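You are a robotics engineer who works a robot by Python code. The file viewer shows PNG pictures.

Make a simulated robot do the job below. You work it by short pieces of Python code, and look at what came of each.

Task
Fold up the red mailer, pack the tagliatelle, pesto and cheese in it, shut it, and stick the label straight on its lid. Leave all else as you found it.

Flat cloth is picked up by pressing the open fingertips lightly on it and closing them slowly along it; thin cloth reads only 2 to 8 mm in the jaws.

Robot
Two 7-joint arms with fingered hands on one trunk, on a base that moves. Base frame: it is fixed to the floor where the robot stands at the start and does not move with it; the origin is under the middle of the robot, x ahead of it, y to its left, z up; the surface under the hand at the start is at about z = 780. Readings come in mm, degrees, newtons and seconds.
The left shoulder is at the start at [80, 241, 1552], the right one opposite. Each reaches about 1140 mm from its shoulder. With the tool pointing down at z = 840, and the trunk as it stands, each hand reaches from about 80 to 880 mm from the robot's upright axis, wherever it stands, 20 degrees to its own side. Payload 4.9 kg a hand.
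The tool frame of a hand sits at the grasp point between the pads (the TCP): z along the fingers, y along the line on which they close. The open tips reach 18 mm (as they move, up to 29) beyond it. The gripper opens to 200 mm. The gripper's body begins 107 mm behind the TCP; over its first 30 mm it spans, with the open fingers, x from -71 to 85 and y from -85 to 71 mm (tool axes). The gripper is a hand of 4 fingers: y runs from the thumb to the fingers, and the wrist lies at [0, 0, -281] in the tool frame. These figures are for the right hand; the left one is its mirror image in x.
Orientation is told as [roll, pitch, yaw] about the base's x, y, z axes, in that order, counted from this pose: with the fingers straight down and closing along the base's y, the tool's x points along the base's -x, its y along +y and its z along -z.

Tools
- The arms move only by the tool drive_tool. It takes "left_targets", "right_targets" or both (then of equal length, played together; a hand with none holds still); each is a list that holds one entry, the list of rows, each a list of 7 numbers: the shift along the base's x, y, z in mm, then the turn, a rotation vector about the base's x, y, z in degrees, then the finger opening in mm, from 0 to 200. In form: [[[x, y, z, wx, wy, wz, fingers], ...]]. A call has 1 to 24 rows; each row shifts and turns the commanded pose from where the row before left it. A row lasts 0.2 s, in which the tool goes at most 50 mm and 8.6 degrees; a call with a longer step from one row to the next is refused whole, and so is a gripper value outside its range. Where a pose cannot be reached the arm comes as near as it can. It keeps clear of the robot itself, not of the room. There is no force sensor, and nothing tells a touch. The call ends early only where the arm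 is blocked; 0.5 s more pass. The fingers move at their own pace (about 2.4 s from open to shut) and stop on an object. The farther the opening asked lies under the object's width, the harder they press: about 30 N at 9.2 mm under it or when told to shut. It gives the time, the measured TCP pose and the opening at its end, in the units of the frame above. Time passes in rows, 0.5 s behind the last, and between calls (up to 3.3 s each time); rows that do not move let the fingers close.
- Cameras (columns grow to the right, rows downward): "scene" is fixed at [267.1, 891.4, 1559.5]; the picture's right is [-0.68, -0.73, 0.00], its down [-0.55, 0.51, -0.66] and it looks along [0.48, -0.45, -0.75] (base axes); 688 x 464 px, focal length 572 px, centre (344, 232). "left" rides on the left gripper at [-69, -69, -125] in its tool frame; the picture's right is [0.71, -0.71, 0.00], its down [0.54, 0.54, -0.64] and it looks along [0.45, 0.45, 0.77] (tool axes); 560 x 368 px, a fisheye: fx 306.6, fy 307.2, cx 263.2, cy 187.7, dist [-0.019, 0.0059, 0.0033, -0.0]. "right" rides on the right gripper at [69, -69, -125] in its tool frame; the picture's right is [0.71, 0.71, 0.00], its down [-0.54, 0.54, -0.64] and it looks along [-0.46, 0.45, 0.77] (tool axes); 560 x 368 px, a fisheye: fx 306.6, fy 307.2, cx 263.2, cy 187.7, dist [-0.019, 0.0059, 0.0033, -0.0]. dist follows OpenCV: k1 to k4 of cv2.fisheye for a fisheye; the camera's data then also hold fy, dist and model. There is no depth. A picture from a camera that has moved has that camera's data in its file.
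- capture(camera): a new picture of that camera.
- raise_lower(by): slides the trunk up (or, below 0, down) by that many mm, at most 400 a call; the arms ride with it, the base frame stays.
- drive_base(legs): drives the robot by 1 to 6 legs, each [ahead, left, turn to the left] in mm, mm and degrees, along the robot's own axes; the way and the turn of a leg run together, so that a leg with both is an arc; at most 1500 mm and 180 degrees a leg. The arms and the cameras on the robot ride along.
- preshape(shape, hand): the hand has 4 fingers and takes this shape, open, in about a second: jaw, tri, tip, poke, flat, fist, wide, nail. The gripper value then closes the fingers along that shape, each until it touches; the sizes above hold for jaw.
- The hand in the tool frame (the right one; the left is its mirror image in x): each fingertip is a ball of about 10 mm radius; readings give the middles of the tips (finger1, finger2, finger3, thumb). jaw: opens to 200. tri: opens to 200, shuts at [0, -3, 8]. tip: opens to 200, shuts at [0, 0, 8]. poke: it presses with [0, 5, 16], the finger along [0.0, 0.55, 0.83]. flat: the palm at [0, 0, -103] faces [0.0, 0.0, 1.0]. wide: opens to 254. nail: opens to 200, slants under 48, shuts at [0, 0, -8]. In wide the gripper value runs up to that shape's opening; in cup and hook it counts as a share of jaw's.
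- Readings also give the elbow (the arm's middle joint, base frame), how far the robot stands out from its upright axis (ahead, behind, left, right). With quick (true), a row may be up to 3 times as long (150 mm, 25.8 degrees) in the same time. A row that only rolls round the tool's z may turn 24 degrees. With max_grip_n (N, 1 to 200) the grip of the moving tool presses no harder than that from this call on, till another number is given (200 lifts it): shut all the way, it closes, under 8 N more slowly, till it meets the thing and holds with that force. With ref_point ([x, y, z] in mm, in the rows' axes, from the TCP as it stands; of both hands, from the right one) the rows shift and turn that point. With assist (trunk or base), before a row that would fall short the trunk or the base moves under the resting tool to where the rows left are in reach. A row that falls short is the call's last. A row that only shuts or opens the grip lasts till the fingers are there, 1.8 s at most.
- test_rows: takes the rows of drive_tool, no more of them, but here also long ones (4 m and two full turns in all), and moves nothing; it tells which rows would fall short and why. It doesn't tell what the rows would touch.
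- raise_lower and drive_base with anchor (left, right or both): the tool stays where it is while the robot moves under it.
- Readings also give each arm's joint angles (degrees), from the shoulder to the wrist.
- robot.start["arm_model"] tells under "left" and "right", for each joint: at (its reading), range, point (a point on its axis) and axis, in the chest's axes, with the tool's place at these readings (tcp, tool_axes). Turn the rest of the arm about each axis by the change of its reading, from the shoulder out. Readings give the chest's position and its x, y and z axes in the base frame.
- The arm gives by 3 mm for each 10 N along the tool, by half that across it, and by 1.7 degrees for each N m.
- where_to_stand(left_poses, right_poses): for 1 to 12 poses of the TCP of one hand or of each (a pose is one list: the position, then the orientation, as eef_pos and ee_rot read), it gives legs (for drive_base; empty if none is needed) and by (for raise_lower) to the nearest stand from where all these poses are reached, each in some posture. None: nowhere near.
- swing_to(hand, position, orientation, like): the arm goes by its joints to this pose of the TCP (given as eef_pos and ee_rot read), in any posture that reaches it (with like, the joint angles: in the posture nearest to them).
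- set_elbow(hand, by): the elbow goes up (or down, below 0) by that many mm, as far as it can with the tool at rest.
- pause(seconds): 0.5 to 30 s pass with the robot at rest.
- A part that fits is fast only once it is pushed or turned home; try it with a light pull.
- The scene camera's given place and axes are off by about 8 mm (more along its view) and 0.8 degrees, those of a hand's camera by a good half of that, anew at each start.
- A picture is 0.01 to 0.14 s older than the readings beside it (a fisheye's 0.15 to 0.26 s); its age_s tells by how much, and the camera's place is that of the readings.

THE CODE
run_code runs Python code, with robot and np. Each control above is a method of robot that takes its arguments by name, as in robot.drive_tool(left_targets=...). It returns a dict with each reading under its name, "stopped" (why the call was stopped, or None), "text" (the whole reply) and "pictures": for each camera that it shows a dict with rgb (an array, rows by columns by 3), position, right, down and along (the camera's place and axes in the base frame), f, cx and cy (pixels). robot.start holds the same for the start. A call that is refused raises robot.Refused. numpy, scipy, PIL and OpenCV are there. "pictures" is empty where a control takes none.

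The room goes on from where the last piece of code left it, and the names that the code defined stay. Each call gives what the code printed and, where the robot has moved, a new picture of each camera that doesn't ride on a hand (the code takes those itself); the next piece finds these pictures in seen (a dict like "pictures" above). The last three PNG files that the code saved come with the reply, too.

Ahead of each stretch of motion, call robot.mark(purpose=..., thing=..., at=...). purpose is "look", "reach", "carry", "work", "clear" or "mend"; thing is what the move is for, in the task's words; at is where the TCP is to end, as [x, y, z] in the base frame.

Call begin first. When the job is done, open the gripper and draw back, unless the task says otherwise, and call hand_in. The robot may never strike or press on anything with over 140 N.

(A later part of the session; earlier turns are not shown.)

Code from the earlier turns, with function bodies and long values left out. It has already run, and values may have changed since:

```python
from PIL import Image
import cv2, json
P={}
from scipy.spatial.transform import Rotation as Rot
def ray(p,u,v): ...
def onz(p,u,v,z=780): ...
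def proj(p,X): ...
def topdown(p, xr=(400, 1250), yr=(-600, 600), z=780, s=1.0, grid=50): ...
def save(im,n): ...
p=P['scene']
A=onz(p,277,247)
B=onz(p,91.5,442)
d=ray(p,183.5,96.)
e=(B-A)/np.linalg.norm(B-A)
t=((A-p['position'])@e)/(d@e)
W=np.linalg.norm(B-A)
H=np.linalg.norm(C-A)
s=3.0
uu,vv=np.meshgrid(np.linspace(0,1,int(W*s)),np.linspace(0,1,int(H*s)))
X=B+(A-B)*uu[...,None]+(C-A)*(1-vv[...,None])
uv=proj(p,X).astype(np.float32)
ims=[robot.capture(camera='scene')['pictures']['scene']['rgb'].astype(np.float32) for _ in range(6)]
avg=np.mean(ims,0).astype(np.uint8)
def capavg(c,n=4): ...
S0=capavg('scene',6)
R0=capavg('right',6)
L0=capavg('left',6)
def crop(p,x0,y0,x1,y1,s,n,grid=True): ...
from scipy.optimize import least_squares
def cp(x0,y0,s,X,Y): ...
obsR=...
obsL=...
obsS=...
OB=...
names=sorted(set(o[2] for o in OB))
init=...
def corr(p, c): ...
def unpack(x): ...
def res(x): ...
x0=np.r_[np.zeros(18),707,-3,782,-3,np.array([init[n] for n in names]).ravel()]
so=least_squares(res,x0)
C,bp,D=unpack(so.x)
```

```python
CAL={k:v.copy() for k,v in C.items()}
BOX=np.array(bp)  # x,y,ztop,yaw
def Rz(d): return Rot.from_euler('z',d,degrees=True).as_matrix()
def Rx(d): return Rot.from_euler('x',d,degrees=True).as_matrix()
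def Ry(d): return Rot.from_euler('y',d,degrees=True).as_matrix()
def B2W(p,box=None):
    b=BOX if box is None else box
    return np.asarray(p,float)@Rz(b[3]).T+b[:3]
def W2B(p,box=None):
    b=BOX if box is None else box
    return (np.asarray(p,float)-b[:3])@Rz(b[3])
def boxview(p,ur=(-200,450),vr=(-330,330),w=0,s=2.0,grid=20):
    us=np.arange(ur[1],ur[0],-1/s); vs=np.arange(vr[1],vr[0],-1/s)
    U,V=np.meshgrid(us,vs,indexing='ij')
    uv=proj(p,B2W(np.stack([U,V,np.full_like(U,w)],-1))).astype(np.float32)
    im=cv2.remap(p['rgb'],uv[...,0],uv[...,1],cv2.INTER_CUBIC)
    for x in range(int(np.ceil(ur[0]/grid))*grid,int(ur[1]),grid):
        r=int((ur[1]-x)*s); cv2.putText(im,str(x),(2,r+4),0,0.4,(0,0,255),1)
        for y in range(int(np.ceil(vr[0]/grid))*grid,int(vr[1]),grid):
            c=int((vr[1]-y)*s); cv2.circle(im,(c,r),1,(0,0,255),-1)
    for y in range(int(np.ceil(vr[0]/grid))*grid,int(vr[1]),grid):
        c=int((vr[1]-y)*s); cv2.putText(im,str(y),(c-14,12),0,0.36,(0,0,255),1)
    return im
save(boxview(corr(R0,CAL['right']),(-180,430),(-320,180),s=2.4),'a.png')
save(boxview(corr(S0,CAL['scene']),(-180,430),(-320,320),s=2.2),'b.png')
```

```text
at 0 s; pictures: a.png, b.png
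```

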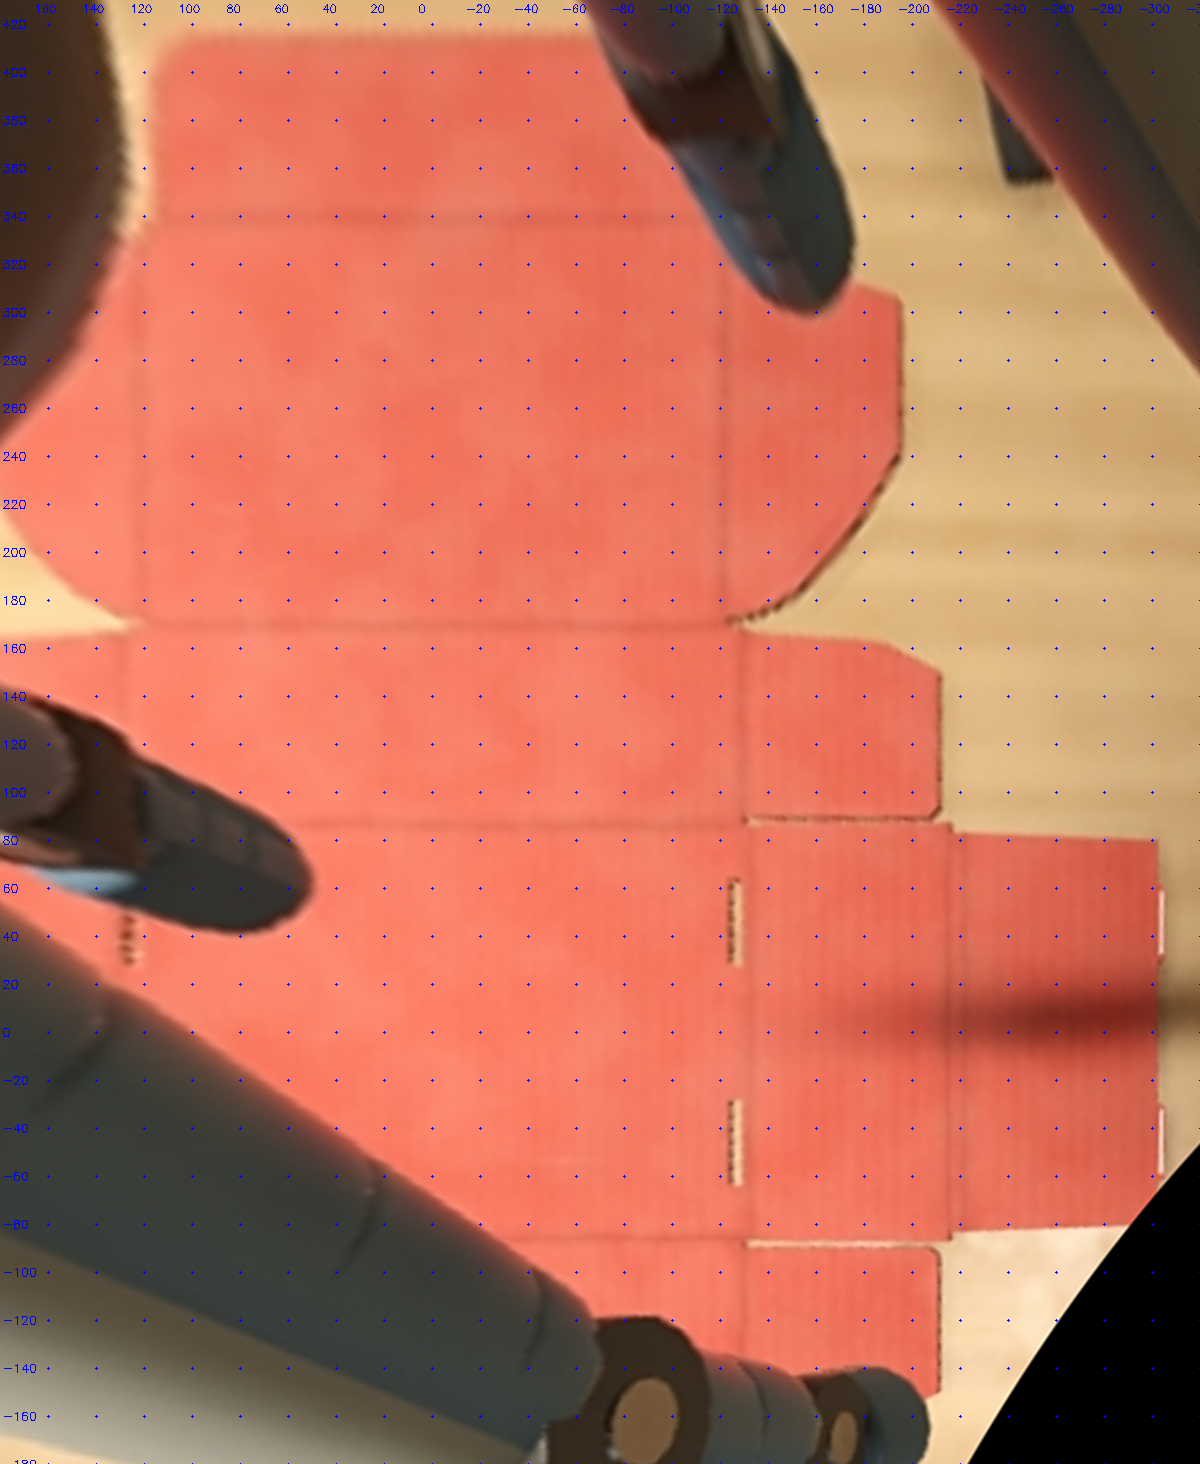

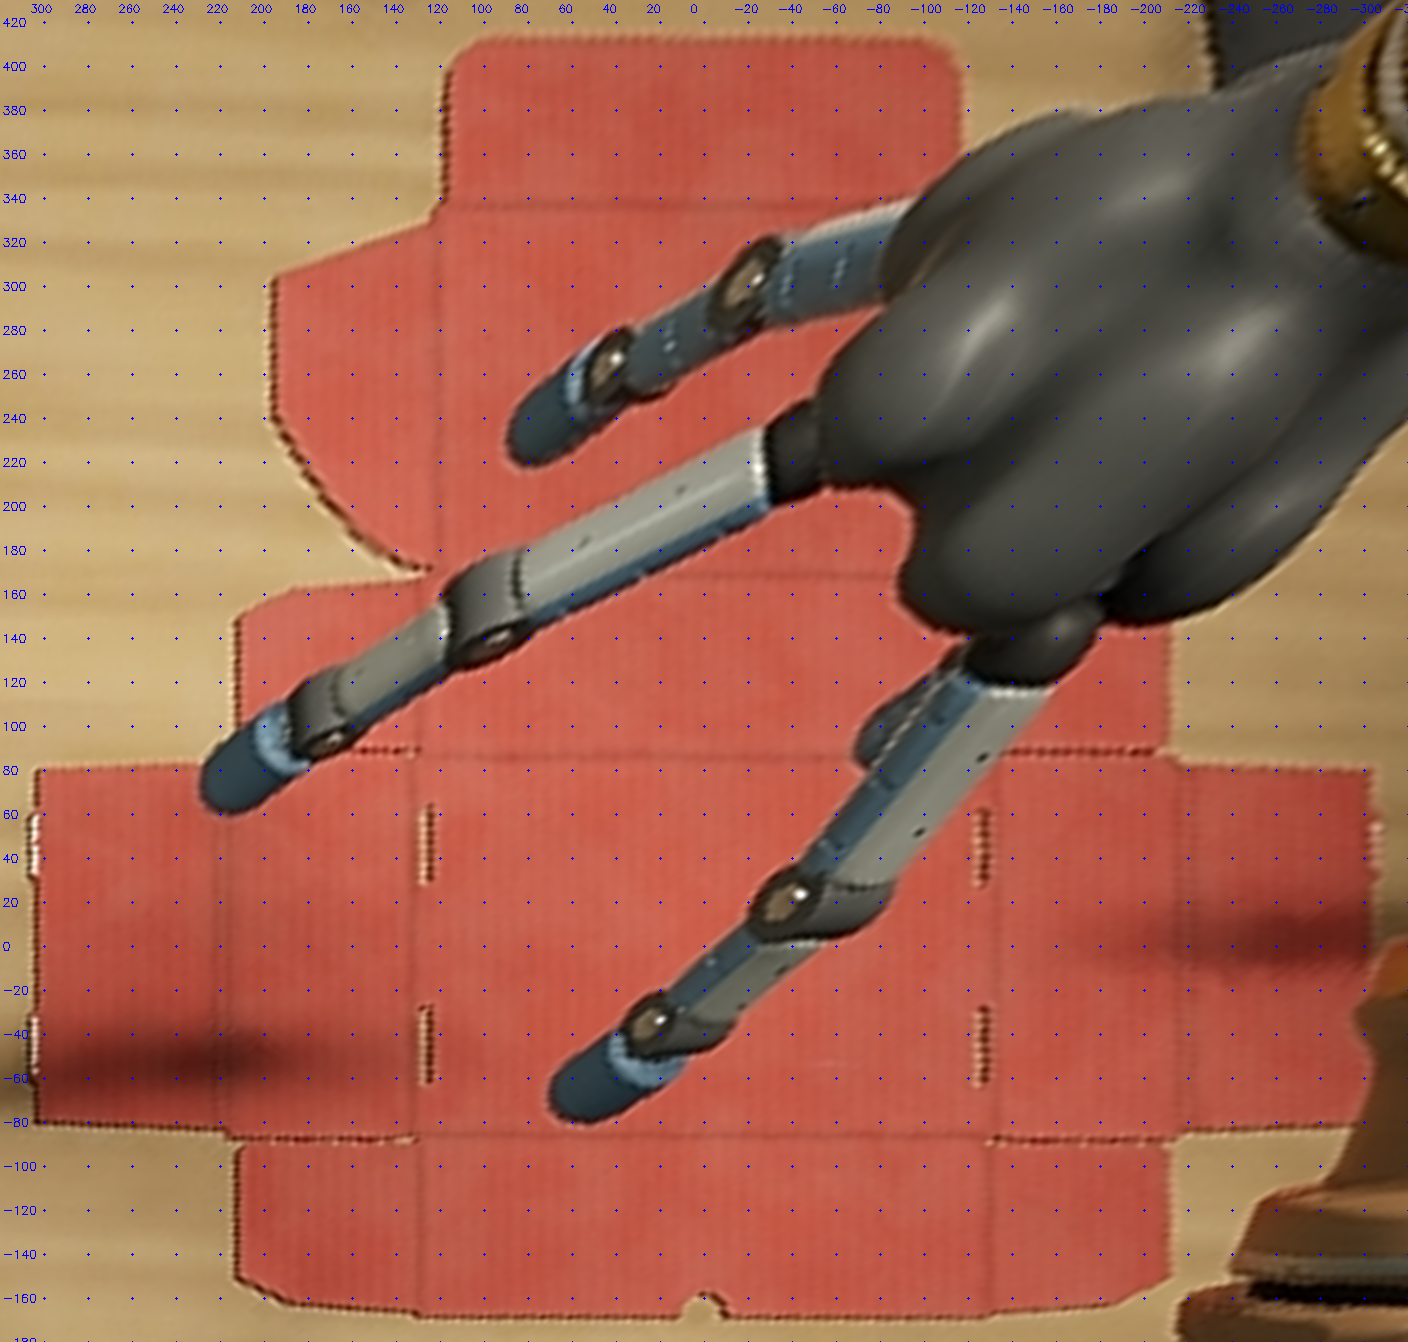

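```python
AM=robot.start['arm_model']
R_DOWN=np.array([[-1,0,0],[0,1,0],[0,0,-1.]])
def rot2R(e): return Rot.from_euler('xyz',e,degrees=True).as_matrix()@R_DOWN
def R2rot(R): return Rot.from_matrix(R@R_DOWN.T).as_euler('xyz',degrees=True)
ST=dict(robot.start)
def chest(st=None):
    st=st or ST
    A=np.array(st['chest axes']).T; U,_,Vt=np.linalg.svd(A)
    return np.array(st['chest position']),U@Vt
def fk(h,q,ch=None,full=False):
    m=AM[h]; cpos,cR=ch or chest()
    R=np.eye(3);t=np.zeros(3);pts=[];axs=[]
    for i in range(7):
        a=np.array(m['axis'][i]);a=a/np.linalg.norm(a);p=np.array(m['point'][i])
        pts.append(cR@(R@p+t)+cpos);axs.append(cR@R@a)
        th=np.radians(q[i]-m['at'][i]);K=np.array([[0,-a[2],a[1]],[a[2],0,-a[0]],[-a[1],a[0],0]])
        Ri=np.eye(3)+np.sin(th)*K+(1-np.cos(th))*K@K
        t=R@(p-Ri@p)+t;R=R@Ri
    P_=cR@(R@np.array(m['tcp'])+t)+cpos; RR=cR@R@np.array(m['tool_axes']).T
    return (P_,RR,np.array(pts),np.array(axs)) if full else (P_,RR)
for h in('left','right'):
    p,R,pts,axs=fk(h,ST[h+'_joint angles'],full=True);print(p,R2rot(R));print(pts)
    print(np.linalg.norm(pts[3]-pts[1]),np.linalg.norm(pts[5]-pts[3]))
Sc=corr(S0,CAL['scene'])
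crop(S0,380,0,560,190,7,'a.png')
tcp=np.array(ST['left_eef_pos'])
for t in ST['left_fingertips']: print(proj(Sc,tcp+R_DOWN@np.array(t)))
```

```text
[648.85 275.2  995.49] [-0.01 -0.14 -0.  ]
[[  79.86  241.28 1661.94]
 [  79.9   241.3  1551.64]
 [ 121.67  238.23 1424.16]
 [ 258.48  235.29 1139.59]
 [ 395.07  247.74 1157.82]
 [ 648.16  275.31 1276.2 ]
 [ 648.31  275.31 1206.2 ]]
449.1246961644353 414.8726206200124
[ 674.92 -255.57  971.87] [ 0.02 -0.21 -0.02]
[[  79.86 -240.62 1661.94]
 [  79.9  -240.6  1551.64]
 [ 126.86 -264.72 1428.32]
 [ 275.16 -314.54 1154.04]
 [ 412.89 -300.71 1159.76]
 [ 673.87 -255.69 1252.58]
 [ 674.11 -255.64 1182.58]]
449.0941192011802 414.8980238515726
[409.18 104.39]
[414.17 167.54]
[520.   168.91]
[503.28 105.84]
at 0 s; pictures: a.png
```

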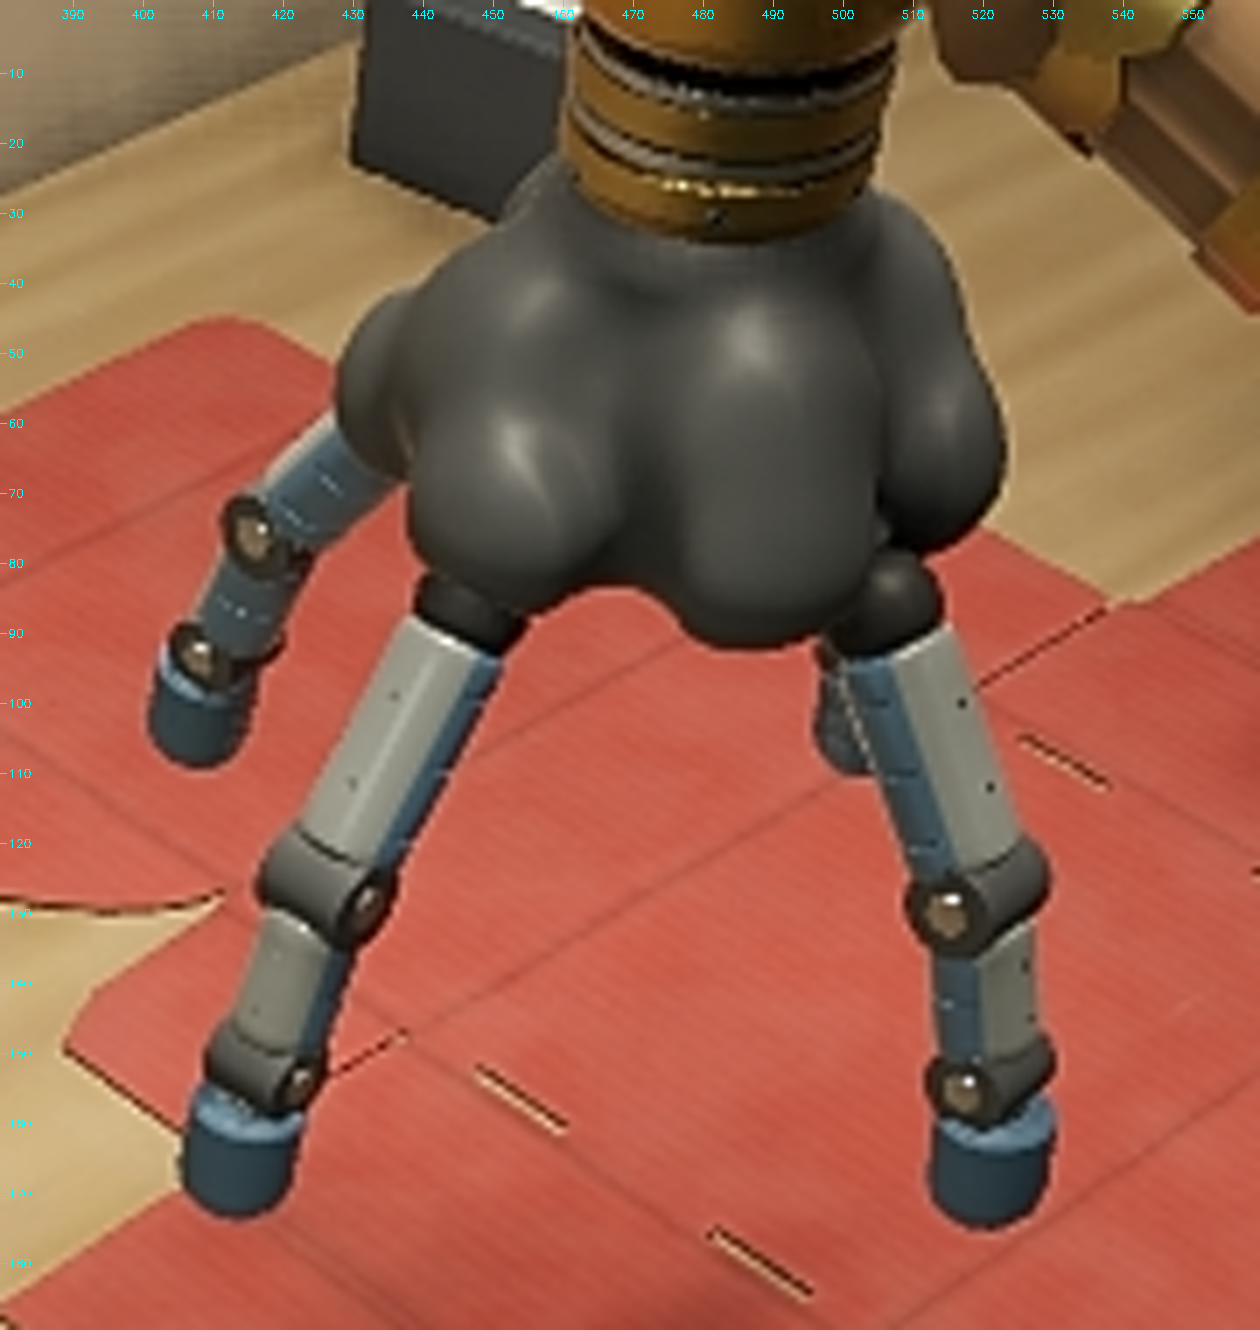

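```python
def onplane(p,u,v,P0,n):
    d=ray(p,u,v); n=np.asarray(n,float); t=((np.asarray(P0)-p['position'])@n)/(d@n); return p['position']+t*d
for nm,n,px in [('f3',[0,1,0],[(505,86),(519.3,127.3),(521,153.7),(521,168)]),('f2',[1,0,0],[(446.5,85),(426.3,126.5),(417.5,152),(414,166.5)]),('f1',[0,1,0],[(417.5,76),(411.5,92.5),(408,103)])]:
    print(nm,[ (R_DOWN.T@(onplane(Sc,u,v,tcp,n)-tcp)).round(1) for u,v in px])
Rc=corr(R0,CAL['right']); tr=np.array(ST['right_eef_pos']);RR=rot2R(ST['right_ee_rot'])
print([proj(Rc,tr+RR@np.array(t)) for t in ST['right_fingertips']])
Lc=corr(L0,CAL['left'])
print([proj(Lc,tcp+R_DOWN@np.array(t)) for t in ST['left_fingertips']])
# other things
print('tin',onz(Sc,317,73,780),onz(Sc,317,63.5,805))
print('printer',onz(Sc,430,22.5,780),onz(Sc,450,31,780))
crop(R0,0,0,200,120,7,'a.png')
crop(R0,0,180,300,368,4,'b.png')
```

```text
f3 [array([  53.9,    0. , -107.9]), array([ 90.8,   0. , -58.1]), array([104.6,   0. , -18.3]), array([111. ,   0. ,   5.2])]
f2 [array([   0. ,   60.3, -111.4]), array([  0. ,  93.6, -58.8]), array([  0. , 106.7, -19.8]), array([  0. , 110.8,   5.6])]
f1 [array([-98.7,   0. , -51.3]), array([-107.3,    0. ,  -16.3]), array([-112.4,    0. ,    7. ])]
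[array([422.3 ,  41.15]), array([362.39, 247.66]), array([159.31, 247.49]), array([101.33,  37.5 ])]
[array([93.32, 45.84]), array([158.12, 258.84]), array([367.39, 258.33]), array([429.34,  43.4 ])]
tin [1179.8   118.63  780.  ] [1180.17  117.04  805.  ]
printer [1148.98 -259.09  780.  ] [1083.8  -263.51  780.  ]
at 0 s; pictures: a.png, b.png
```

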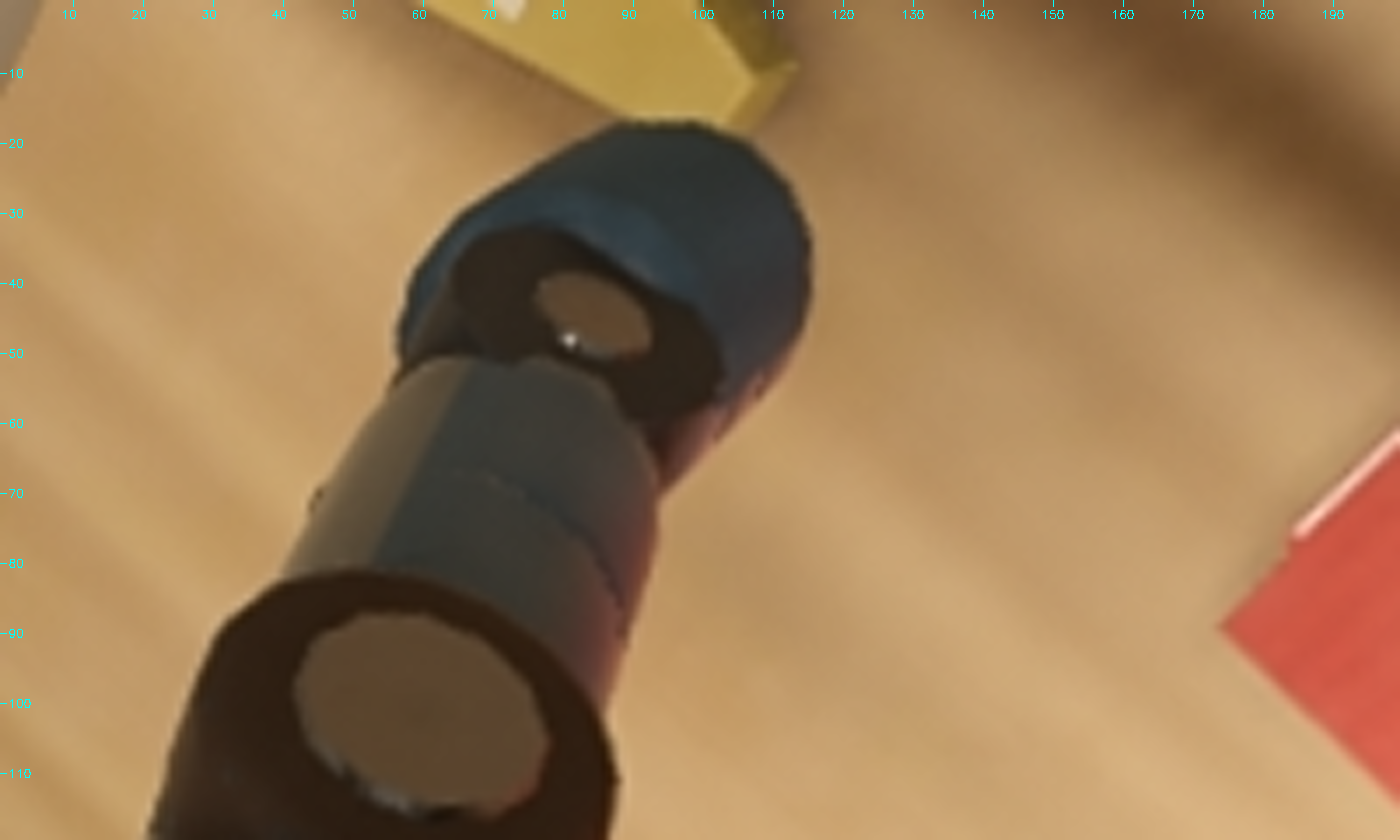

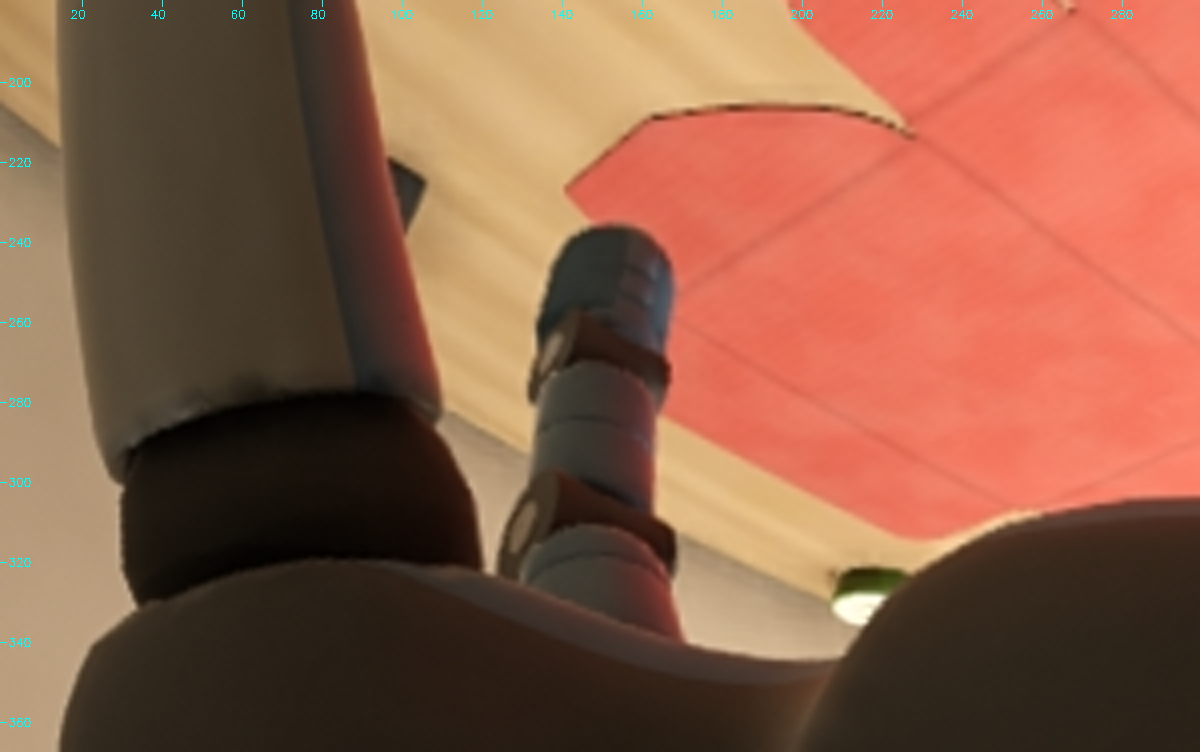

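```python
lib=r'''
import numpy as np, cv2
from scipy.spatial.transform import Rotation as Rot, Slerp
from scipy.interpolate import PchipInterpolator
# ---------- box model (blank coords u,v; top surface w=0)
def mir(poly,fu=1,fv=1): return [(fu*a,fv*b) for a,b in poly]
EAR=[(90,130),(90,207),(94,211),(150,211),(162,187),(166,130)]
DUST=[(171,121),(172,132),(180,150),(200,167),(220,183),(241,195),(304,195),(330,121)]
PAN={'floor':(None,None,None,[(-86,-132),(86,-132),(86,132),(-86,132)]),
'F':('floor',(-86,0),(-1,0),[(-86,-130),(-168,-130),(-168,-10),(-158,0),(-168,10),(-168,130),(-86,130)]),
'B':('floor',(86,0),(1,0),[(86,-130),(169,-130),(169,130),(86,130)]),
'lid':('B',(169,0),(1,0),[(169,-121),(337,-121),(337,121),(169,121)]),
'tuck':('lid',(337,0),(1,0),[(337,-117),(398,-117),(409,-111),(413,-100),(413,100),(409,111),(398,117),(337,117)])}
for sn,s in(('L',1),('R',-1)):
    PAN['eF'+sn]=('F',(0,130*s),(0,s),mir(EAR,-1,s)); PAN['eB'+sn]=('B',(0,130*s),(0,s),mir(EAR,1,s))
    PAN['d'+sn]=('lid',(0,121*s),(0,s),mir(DUST,1,s))
    PAN['o'+sn]=('floor',(0,132*s),(0,s),mir([(-86.5,132),(86.5,132),(86.5,216),(-86.5,216)],1,s))
    PAN['s'+sn]=('o'+sn,(0,216*s),(0,s),mir([(-83,216),(83,216),(83,222),(-83,222)],1,s))
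    PAN['i'+sn]=('s'+sn,(0,222*s),(0,s),mir([(-83,222),(83,222),(80,303),(60,303),(59,306),(32,306),(31,303),(-31,303),(-32,306),(-59,306),(-60,303),(-80,303)],1,s))
def panT(n,ang):
    par,h,d,_=PAN[n]
    if par is None: return np.eye(3),np.zeros(3)
    R0,t0=panT(par,ang); ax=np.cross([d[0],d[1],0],[0,0,1.]); R=Rot.from_rotvec(np.radians(ang.get(n,0))*ax).as_matrix(); h=np.array([h[0],h[1],0.])
    return R0@R,R0@(h-R@h)+t0
def panpt(n,ang,u,v,w=0):
    R,t=panT(n,ang); return R@np.array([u,v,w],float)+t
def panpoly(n,ang):
    R,t=panT(n,ang); return np.array([[a,b,0] for a,b in PAN[n][3]],float)@R.T+t
def drawpoly(im,p,W,col,x0=0,y0=0,s=1,closed=True):
    n=len(W)
    for i in range(n if closed else n-1):
        L=np.linspace(W[i],W[(i+1)%n],14)
        if ((L-p['position'])@p['along']).min()<5: continue
        uv=(proj(p,L)+.5-[x0,y0])*s
        cv2.polylines(im,[(uv*8).astype(np.int32)],False,col,1,cv2.LINE_AA,3)
def overlay(p,ang,n=None,reg=None,s=2,box=None,only=None,pts=None):
    H,Wd=p['rgb'].shape[:2]; x0,y0,x1,y1=reg or (0,0,Wd,H)
    im=crop(p,x0,y0,x1,y1,s,None)
    if ang is not None:
        for k in (only or PAN): drawpoly(im,p,B2W(panpoly(k,ang),box),(0,255,0),x0,y0,s)
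    if pts is not None:
        for q in pts:
            uv=(proj(p,q)+.5-[x0,y0])*s; cv2.circle(im,(int(uv[0]),int(uv[1])),3,(255,255,0),-1)
    if n: save(im,n)
    return im
def pandist(n,ang,Pb):
    R,t=panT(n,ang); q=(np.atleast_2d(Pb)-t)@R; poly=np.array(PAN[n][3],np.float32)
    d=np.array([max(0,-cv2.pointPolygonTest(poly,(float(a),float(b)),True)) for a,b in q[:,:2]])
    return np.hypot(d,q[:,2]+1)-1
# ---------- hand model
FB=(55.,-115.); FL=(68.,42.,27.)
def finger2d(r,z,sl):
    # tip centre (r,z), distal slant sl (deg, + = inward)
    D=np.array([r+FL[2]*np.sin(np.radians(sl)),z-FL[2]*np.cos(np.radians(sl))]); B=np.array(FB); d=np.linalg.norm(D-B); e=(D-B)/d
    d=min(d,FL[0]+FL[1]-1e-3); a=(FL[0]**2-FL[1]**2+d*d)/(2*d); hh=np.sqrt(max(FL[0]**2-a*a,0)); n=np.array([e[1],-e[0]])
    return np.array([B,B+a*e+hh*n,D,[r,z]])
def handpts(h,shape,g):
    # spheres (x,y,z,radius,tag) in the tool frame
    mx=1 if h=='right' else -1; dirs=[(mx,0),(0,1),(-mx,0),(0,-1)]; r=g/2+10; out=[]
    for i,dv in enumerate(dirs):
        if shape=='jaw': J=finger2d(r,8,-max(0,(r-90))*.5)
        elif shape in('tip','nail'):
            if i in(0,2): J=finger2d(146,SPLZ,-42)
            elif shape=='tip' or g>48: J=finger2d(r,8,-max(0,(r-90))*.5)
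            else: J=finger2d(r,-8,NSL)
        elif shape=='poke':
            J=finger2d(0.5,7.7,33) if i==3 else POKEJ
        elif shape=='flat': J=finger2d(55,19,0)
        for k in range(3):
            for t in np.linspace(0,1,(7,5,4)[k])[(1 if k else 0):]:
                a=J[k]+(J[k+1]-J[k])*t; out.append((a[0]*dv[0],a[0]*dv[1],a[1],10.5 if k<2 or t<1 else 10,i*10+k+(5 if (k==2 and t==1) else 0)))
    for dv in dirs: out.append((49*dv[0],49*dv[1],-130,23,50)); out.append((40*dv[0],40*dv[1],-150,24,50))
    for a in(1,-1):
        for b in(1,-1): out.append((28*a,28*b,-133,27,50))
    out.append((0,0,-140,37,50)); out.append((66*mx,-66,-128,22,51)); out.append((46*mx,-46,-135,22,51))
    for z in(-180,-205,-230): out.append((0,0,z,36,52))
    out.append((0,0,-281,62,53))
    return np.array(out)
SPLZ=-15.; NSL=50.
POKEJ=np.array([[55,-115],[93,-59],[55,-45],[32,-60.]])
def handW(h,shape,g,p,R):
    a=handpts(h,shape,g); b=a.copy(); b[:,:3]=a[:,:3]@R.T+p; return b
def hh_dist(A,B):
    d=np.linalg.norm(A[:,None,:3]-B[None,:,:3],axis=2)-A[:,None,3]-B[None,:,3]; i,j=np.unravel_index(d.argmin(),d.shape); return round(float(d[i,j]),1),int(A[i,4]),int(B[j,4])
def hb_dist(A,ang,thr=15,box=None,skip=()):
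    Pb=W2B(A[:,:3],box); o={}
    for n in PAN:
        if n in skip: continue
        d=pandist(n,ang,Pb)-A[:,3]; i=d.argmin()
        if d[i]<thr: o[n]=(round(float(d[i]),1),int(A[i,4]))
    return o
# ---------- IK
def ik(h,p,R,q0,ch=None,it=60):
    rg=np.array(AM[h]['range']); q=np.array(q0,float)
    for _ in range(it):
        P_,RR,pts,axs=fk(h,q,ch,True); e=np.r_[p-P_,Rot.from_matrix(R@RR.T).as_rotvec()*200]
        if np.linalg.norm(e)<.3: break
        J=np.vstack([np.cross(axs,P_-pts).T,axs.T*200]); w=np.ones(7)
        for k in range(3):
            Jw=J*w; dq=np.degrees(w*(Jw.T@np.linalg.solve(Jw@Jw.T+100*np.eye(6),e))); dq*=min(1,15/np.abs(dq).max())
            bad=((q+dq<rg[:,0])|(q+dq>rg[:,1]))&(w>0)&((q<=rg[:,0]+.01)|(q>=rg[:,1]-.01))
            if not bad.any(): break
            w[bad]=0
        q=np.clip(q+dq,rg[:,0],rg[:,1])
    return q,float(np.linalg.norm(e))
'''
open('lib1.py','w').write(lib); exec(lib)
overlay(Sc,{},'a.png',(330,30,650,245),4)
# the robot's base in the scene picture
for z in (200,300,400,500): print(z,onz(Sc,660,354,z),onz(Sc,600,385,z),onz(Sc,565,440,z))
print('leg',onz(Sc,598,285,0), 'table edge',onz(Sc,264,463,780),onz(Sc,660,146,780))
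```

```text
200 [ 243.76 -238.87  200.  ] [307.33 -43.11 200.  ] [291.02 145.77 200.  ]
300 [ 245.46 -155.42  300.  ] [304.35  25.91 300.  ] [289.24 200.87 300.  ]
400 [247.16 -71.98 400.  ] [301.36  94.93 400.  ] [287.46 255.98 400.  ]
500 [248.86  11.47 500.  ] [298.38 163.96 500.  ] [285.68 311.09 500.  ]
leg [ 506.39 -502.96   -0.  ] table edge [540.78 783.68 780.  ] [ 484.05 -218.96  780.  ]
at 0 s; pictures: a.png
```

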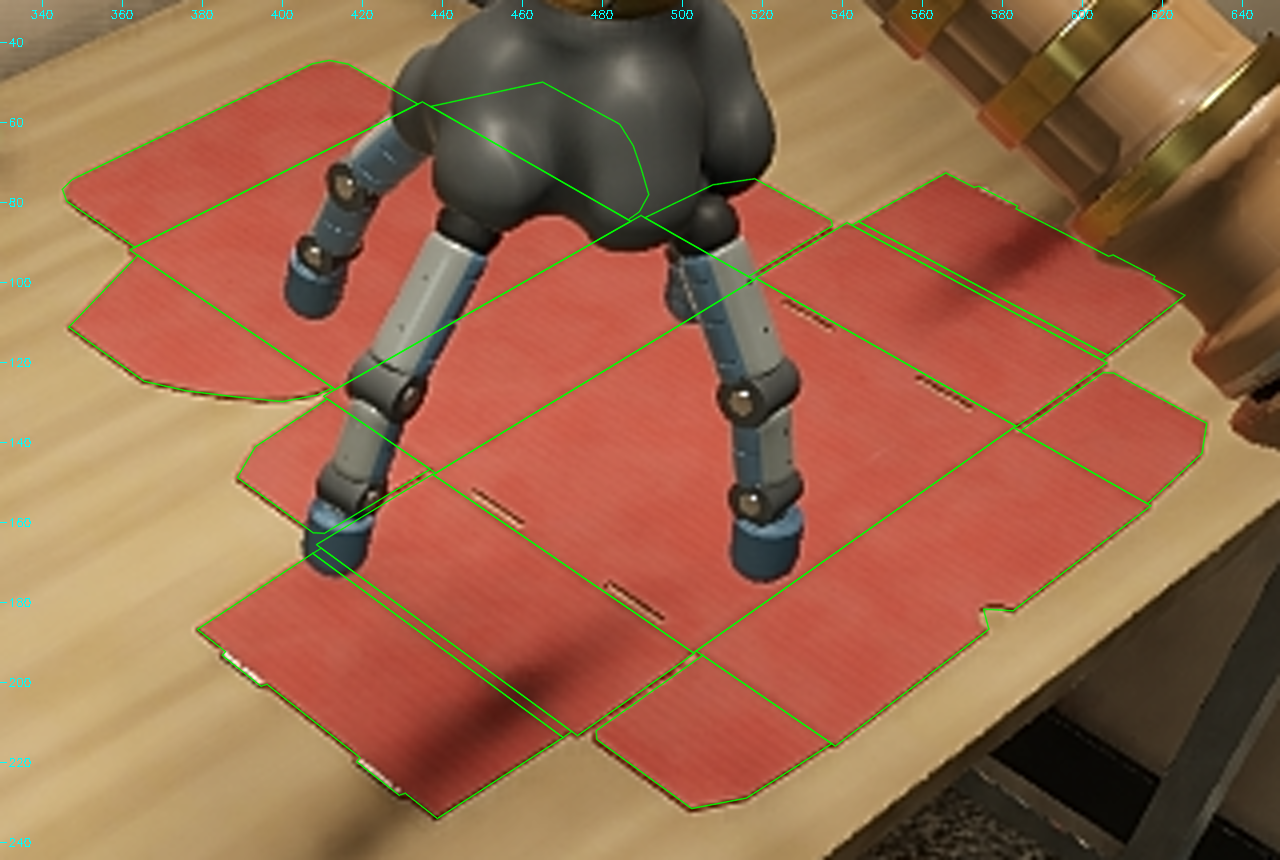

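```python
lib2=r'''
CMD={h:[np.array(ST[h+'_eef_pos']),rot2R(ST[h+'_ee_rot']),200.] for h in('left','right')}
SHAPE={'left':'jaw','right':'jaw'}
def upd(r):
    for k,v in r.items():
        if k not in('pictures','text'): ST[k]=v
    return r
def meas(h): return np.array(ST[h+'_eef_pos']),rot2R(ST[h+'_ee_rot'])
def tips(h):
    p,R=meas(h); return np.array(ST[h+'_fingertips'])@R.T+p
def resync(h):
    p,R=meas(h); CMD[h][0]=p; CMD[h][1]=R
def status(hs=('left','right')):
    print('t',ST['time_s'],'stopped',ST.get('stopped'),'base',ST['robot x, y, heading'],'chest',ST['chest position'])
    for h in hs:
        p,R=meas(h); dr=np.degrees(Rot.from_matrix(R@CMD[h][1].T).as_rotvec())
        print(h,'p',p,'box',W2B(p).round(1),'err',(p-CMD[h][0]).round(1),'rerr',dr.round(1),'g',ST[h+'_gripper_width'],'\n   q',ST[h+'_joint angles'],'elbow',ST[h+'_elbow'],'\n   tips',ST[h+'_fingertips'])
def ori(yaw,tu=0,tv=0,box=None):
    # yaw about the vertical in the box frame; tu/tv: fingers lean toward +u / +v by that many degrees
    b=BOX if box is None else box
    return Rz(b[3])@Rot.from_rotvec(np.radians([tv,-tu,0])).as_matrix()@Rz(yaw)@R_DOWN
def path(start,wps,step=40,rstep=7.5,n=None,ease=True,smooth=True):
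    K=[start]+list(wps); Pp=np.array([k[0] for k in K],float); G=np.array([k[2] for k in K],float); Rs=Rot.from_matrix([k[1] for k in K])
    seg=[max(np.linalg.norm(Pp[i+1]-Pp[i])/step,np.degrees((Rs[i+1]*Rs[i].inv()).magnitude())/rstep,abs(G[i+1]-G[i])/25,1e-3) for i in range(len(K)-1)]
    T=np.r_[0,np.cumsum(seg)]; sl=Slerp(T,Rs)
    f=PchipInterpolator(T,Pp) if smooth else (lambda t:np.stack([np.interp(t,T,Pp[:,i]) for i in range(3)],-1))
    m=n or int(np.ceil(T[-1]+(1.2 if ease else 0)))
    while True:
        if ease and m>2:
            w=np.ones(m); w[0]=.5; w[-1]=.4
        else: w=np.ones(m)
        t=np.clip(np.cumsum(w)/w.sum()*T[-1],0,T[-1]); ps=f(t); rs=sl(t).as_matrix(); gs=np.interp(t,T,G)
        out=[[ps[i],rs[i],gs[i]] for i in range(m)]
        rw=np.array(rows(start,out))
        if n or (np.linalg.norm(rw[:,:3],axis=1).max()<49.5 and np.linalg.norm(rw[:,3:6],axis=1).max()<8.55): return out
        m+=1
def rows(start,seq):
    o=[];p,R=start[0],start[1]
    for q,Q,g in seq:
        o.append([float(x) for x in np.r_[q-p,np.degrees(Rot.from_matrix(Q@R.T).as_rotvec()),np.clip(g,0,254)].round(3)]); p,R=q,Q
    return o
def pad(h,seq,n,front=False):
    if front: return [list(CMD[h])]*(n-len(seq))+list(seq)
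    return list(seq)+[seq[-1]]*(n-len(seq))
def test(**seqs):
    a={h+'_targets':[rows(CMD[h],s)] for h,s in seqs.items()}
    n=max(len(s) for s in seqs.values())
    if n>24:
        idx=np.unique(np.linspace(0,n-1,24).round().astype(int)); seqs={h:[pad(h,s,n)[i] for i in idx] for h,s in seqs.items()}; n=len(idx)
    a={h+'_targets':[rows(CMD[h],pad(h,s,n))] for h,s in seqs.items()}
    r=robot.test_rows(**a); print(r['text'][:900]); return r
def go(kw=None,show=True,**seqs):
    n=max(len(s) for s in seqs.values()); seqs={h:pad(h,s,n) for h,s in seqs.items()}
    k=int(np.ceil(n/24)); cuts=np.linspace(0,n,k+1).round().astype(int)
    for a,b in zip(cuts[:-1],cuts[1:]):
        r=upd(robot.drive_tool(**{h+'_targets':[rows(CMD[h],s[a:b])] for h,s in seqs.items()},**(kw or {})))
        for h,s in seqs.items(): CMD[h]=[np.array(s[b-1][0]),np.array(s[b-1][1]),s[b-1][2]]
        if r.get('stopped'): print('STOPPED',r['stopped']); print(r['text']); break
    extra=[l for l in r['text'].split('\n') if not any(l.startswith(x) for x in('time_s','left_','right_','trunk tr','robot x','stands','chest'))]
    if extra: print(extra)
    if show: status()
    return r
def mark(purpose,thing,at): robot.mark(purpose=purpose,thing=thing,at=[round(float(x),1) for x in at])
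def cam(c,n=3): return corr(capavg(c,n),CAL[c])
def simq(h,seq,ch=None,q0=None):
    q=q0 if q0 is not None else ST[h+'_joint angles']; o=[]
    for p,R,g in seq:
        q,e=ik(h,p,R,q,ch); o.append(np.r_[q,e])
    return np.array(o)
'''
open('lib2.py','w').write(lib2); exec(lib2)
Rh=ori(45)
pR=B2W([25,-65,18-3]); 
sR=path(CMD['right'],[[B2W([15,-95,90]),ori(35),90],[B2W([25,-65,32]),Rh,70],[pR+[0,0,8],Rh,70]])
sR+=path(sR[-1],[[pR,Rh,70]],step=4,ease=False)
RL=ori(-90,tu=12)
sL=path(CMD['left'],[[B2W([-140,110,110]),ori(-75,tu=10),60],[B2W([-158,70,50]),RL,40]])
print(len(sR),len(sL)); test(left=sL,right=sR)
print(simq('left',sL)[-1],simq('right',sR)[-1])
n=max(len(sL),len(sR))
print([hh_dist(handW('left','nail',a[2],a[0],a[1]),handW('right','jaw',b[2],b[0],b[1])) for a,b in zip(pad('left',sL,n),pad('right',sR,n))])
```

```text
10 14
every row is in reach
left fingertips at the last pose, as now bent (base frame): [[544.0, -33.0, 824.0], [658.0, 70.0, 847.0], [557.0, 186.0, 824.0], [443.0, 83.0, 801.0]]
right fingertips at the last pose, as now bent (base frame): [[643.0, -142.0, 791.0], [652.0, 12.0, 791.0], [806.0, 3.0, 791.0], [797.0, -152.0, 791.0]]
[-12.58  -1.69  -8.58  97.87  -3.89 -84.77  17.67   0.29] [   4.65   35.91  -43.77   48.23   24.6   -77.08 -104.27    0.06]
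[(276.5, 37, 12), (244.9, 32, 10), (214.6, 32, 10), (194.8, 32, 10), (166.3, 51, 53), (117.2, 7, 50), (76.6, 7, 50), (56.3, 7, 50), (37.2, 7, 50), (36.6, 7, 50), (55.0, 7, 50), (78.2, 7, 50), (101.5, 10, 50), (92.9, 10, 10)]
at 0 s; pictures: scene
```

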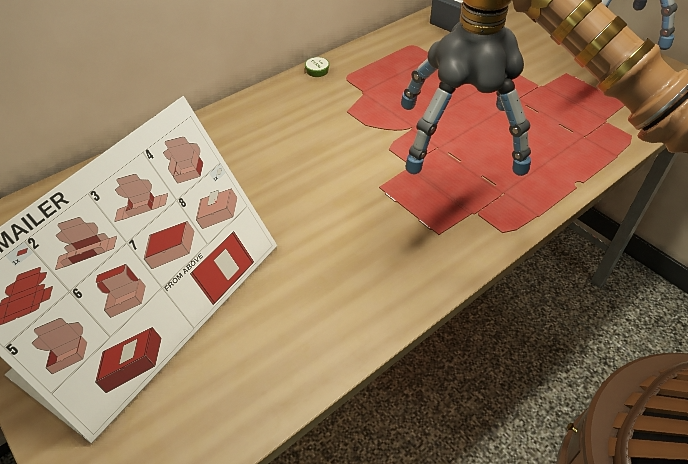

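```python
mark('reach','red mailer',B2W([-158,70,50]))
upd(robot.preshape(shape='nail',hand='left')); SHAPE['left']='nail'
print(ST['left_fingertips'],ST['left_gripper_width'])
sL=path(CMD['left'],[[B2W([-140,170,130]),ori(-55,tu=6),90],[B2W([-162,80,65]),ori(-86,tu=12),40],[B2W([-160,70,40]),RL,40]])
sR=pad('right',sR,len(sL),front=True)
print([hh_dist(handW('left','nail',a[2],a[0],a[1]),handW('right','jaw',b[2],b[0],b[1]))[0] for a,b in zip(sL,sR)])
go(left=sL,right=sR)
L1=cam('left');R1=cam('right');S1=cam('scene')
overlay(L1,{},'a.png',s=2.4,pts=tips('left'));overlay(R1,{},'b.png',s=2.4,pts=tips('right'));overlay(S1,None,'c.png',(400,40,688,300),5,pts=np.r_[tips('left'),tips('right')])
```

```text
[[-142.9, 0.4, -10.7], [-0.1, 110.0, 8.3], [143.0, -0.1, -11.1], [0.4, -109.7, 8.5]] 199.9
[293.7, 296.6, 300.4, 288.2, 253.7, 204.3, 145.7, 94.8, 58.5, 50.0, 76.6, 102.3, 102.3, 91.3]
["left joints allow a turn about the tool's z of: [190.0, -150.0]", "right joints allow a turn about the tool's z of: [290.0, -70.0]"]
t 5.0 stopped None base [-1.1, -3.8, -0.0] chest [4.2, -0.6, 1551.6]
left p [546.4  77.1 822.2] box [-162.8   70.8   39.9] err [-2.7  1.  -0.1] rerr [0.3 0.1 0. ] g 38.9 
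   q [-14.0, -2.5, -7.3, 97.5, -4.2, -83.6, 17.9] elbow [101.7, 233.7, 1101.7] 
   tips [[-143.8, 0.7, -10.0], [0.4, 29.1, -7.7], [142.8, -0.4, -9.7], [-0.1, -30.3, -8.3]]
right p [727.3 -68.5 801. ] box [ 26.5 -63.7  18.7] err [1.6 1.2 3.7] rerr [ 0.1 -0.1 -0.1] g 70.5 
   q [5.0, 35.1, -43.1, 50.4, 23.5, -78.3, -103.9] elbow [363.0, -235.0, 1201.5] 
   tips [[45.5, -0.3, 7.9], [0.6, 44.6, 8.1], [-44.4, 0.2, 8.5], [-0.3, -45.0, 8.3]]
at 5 s; pictures: scene, a.png, b.png, c.png
```

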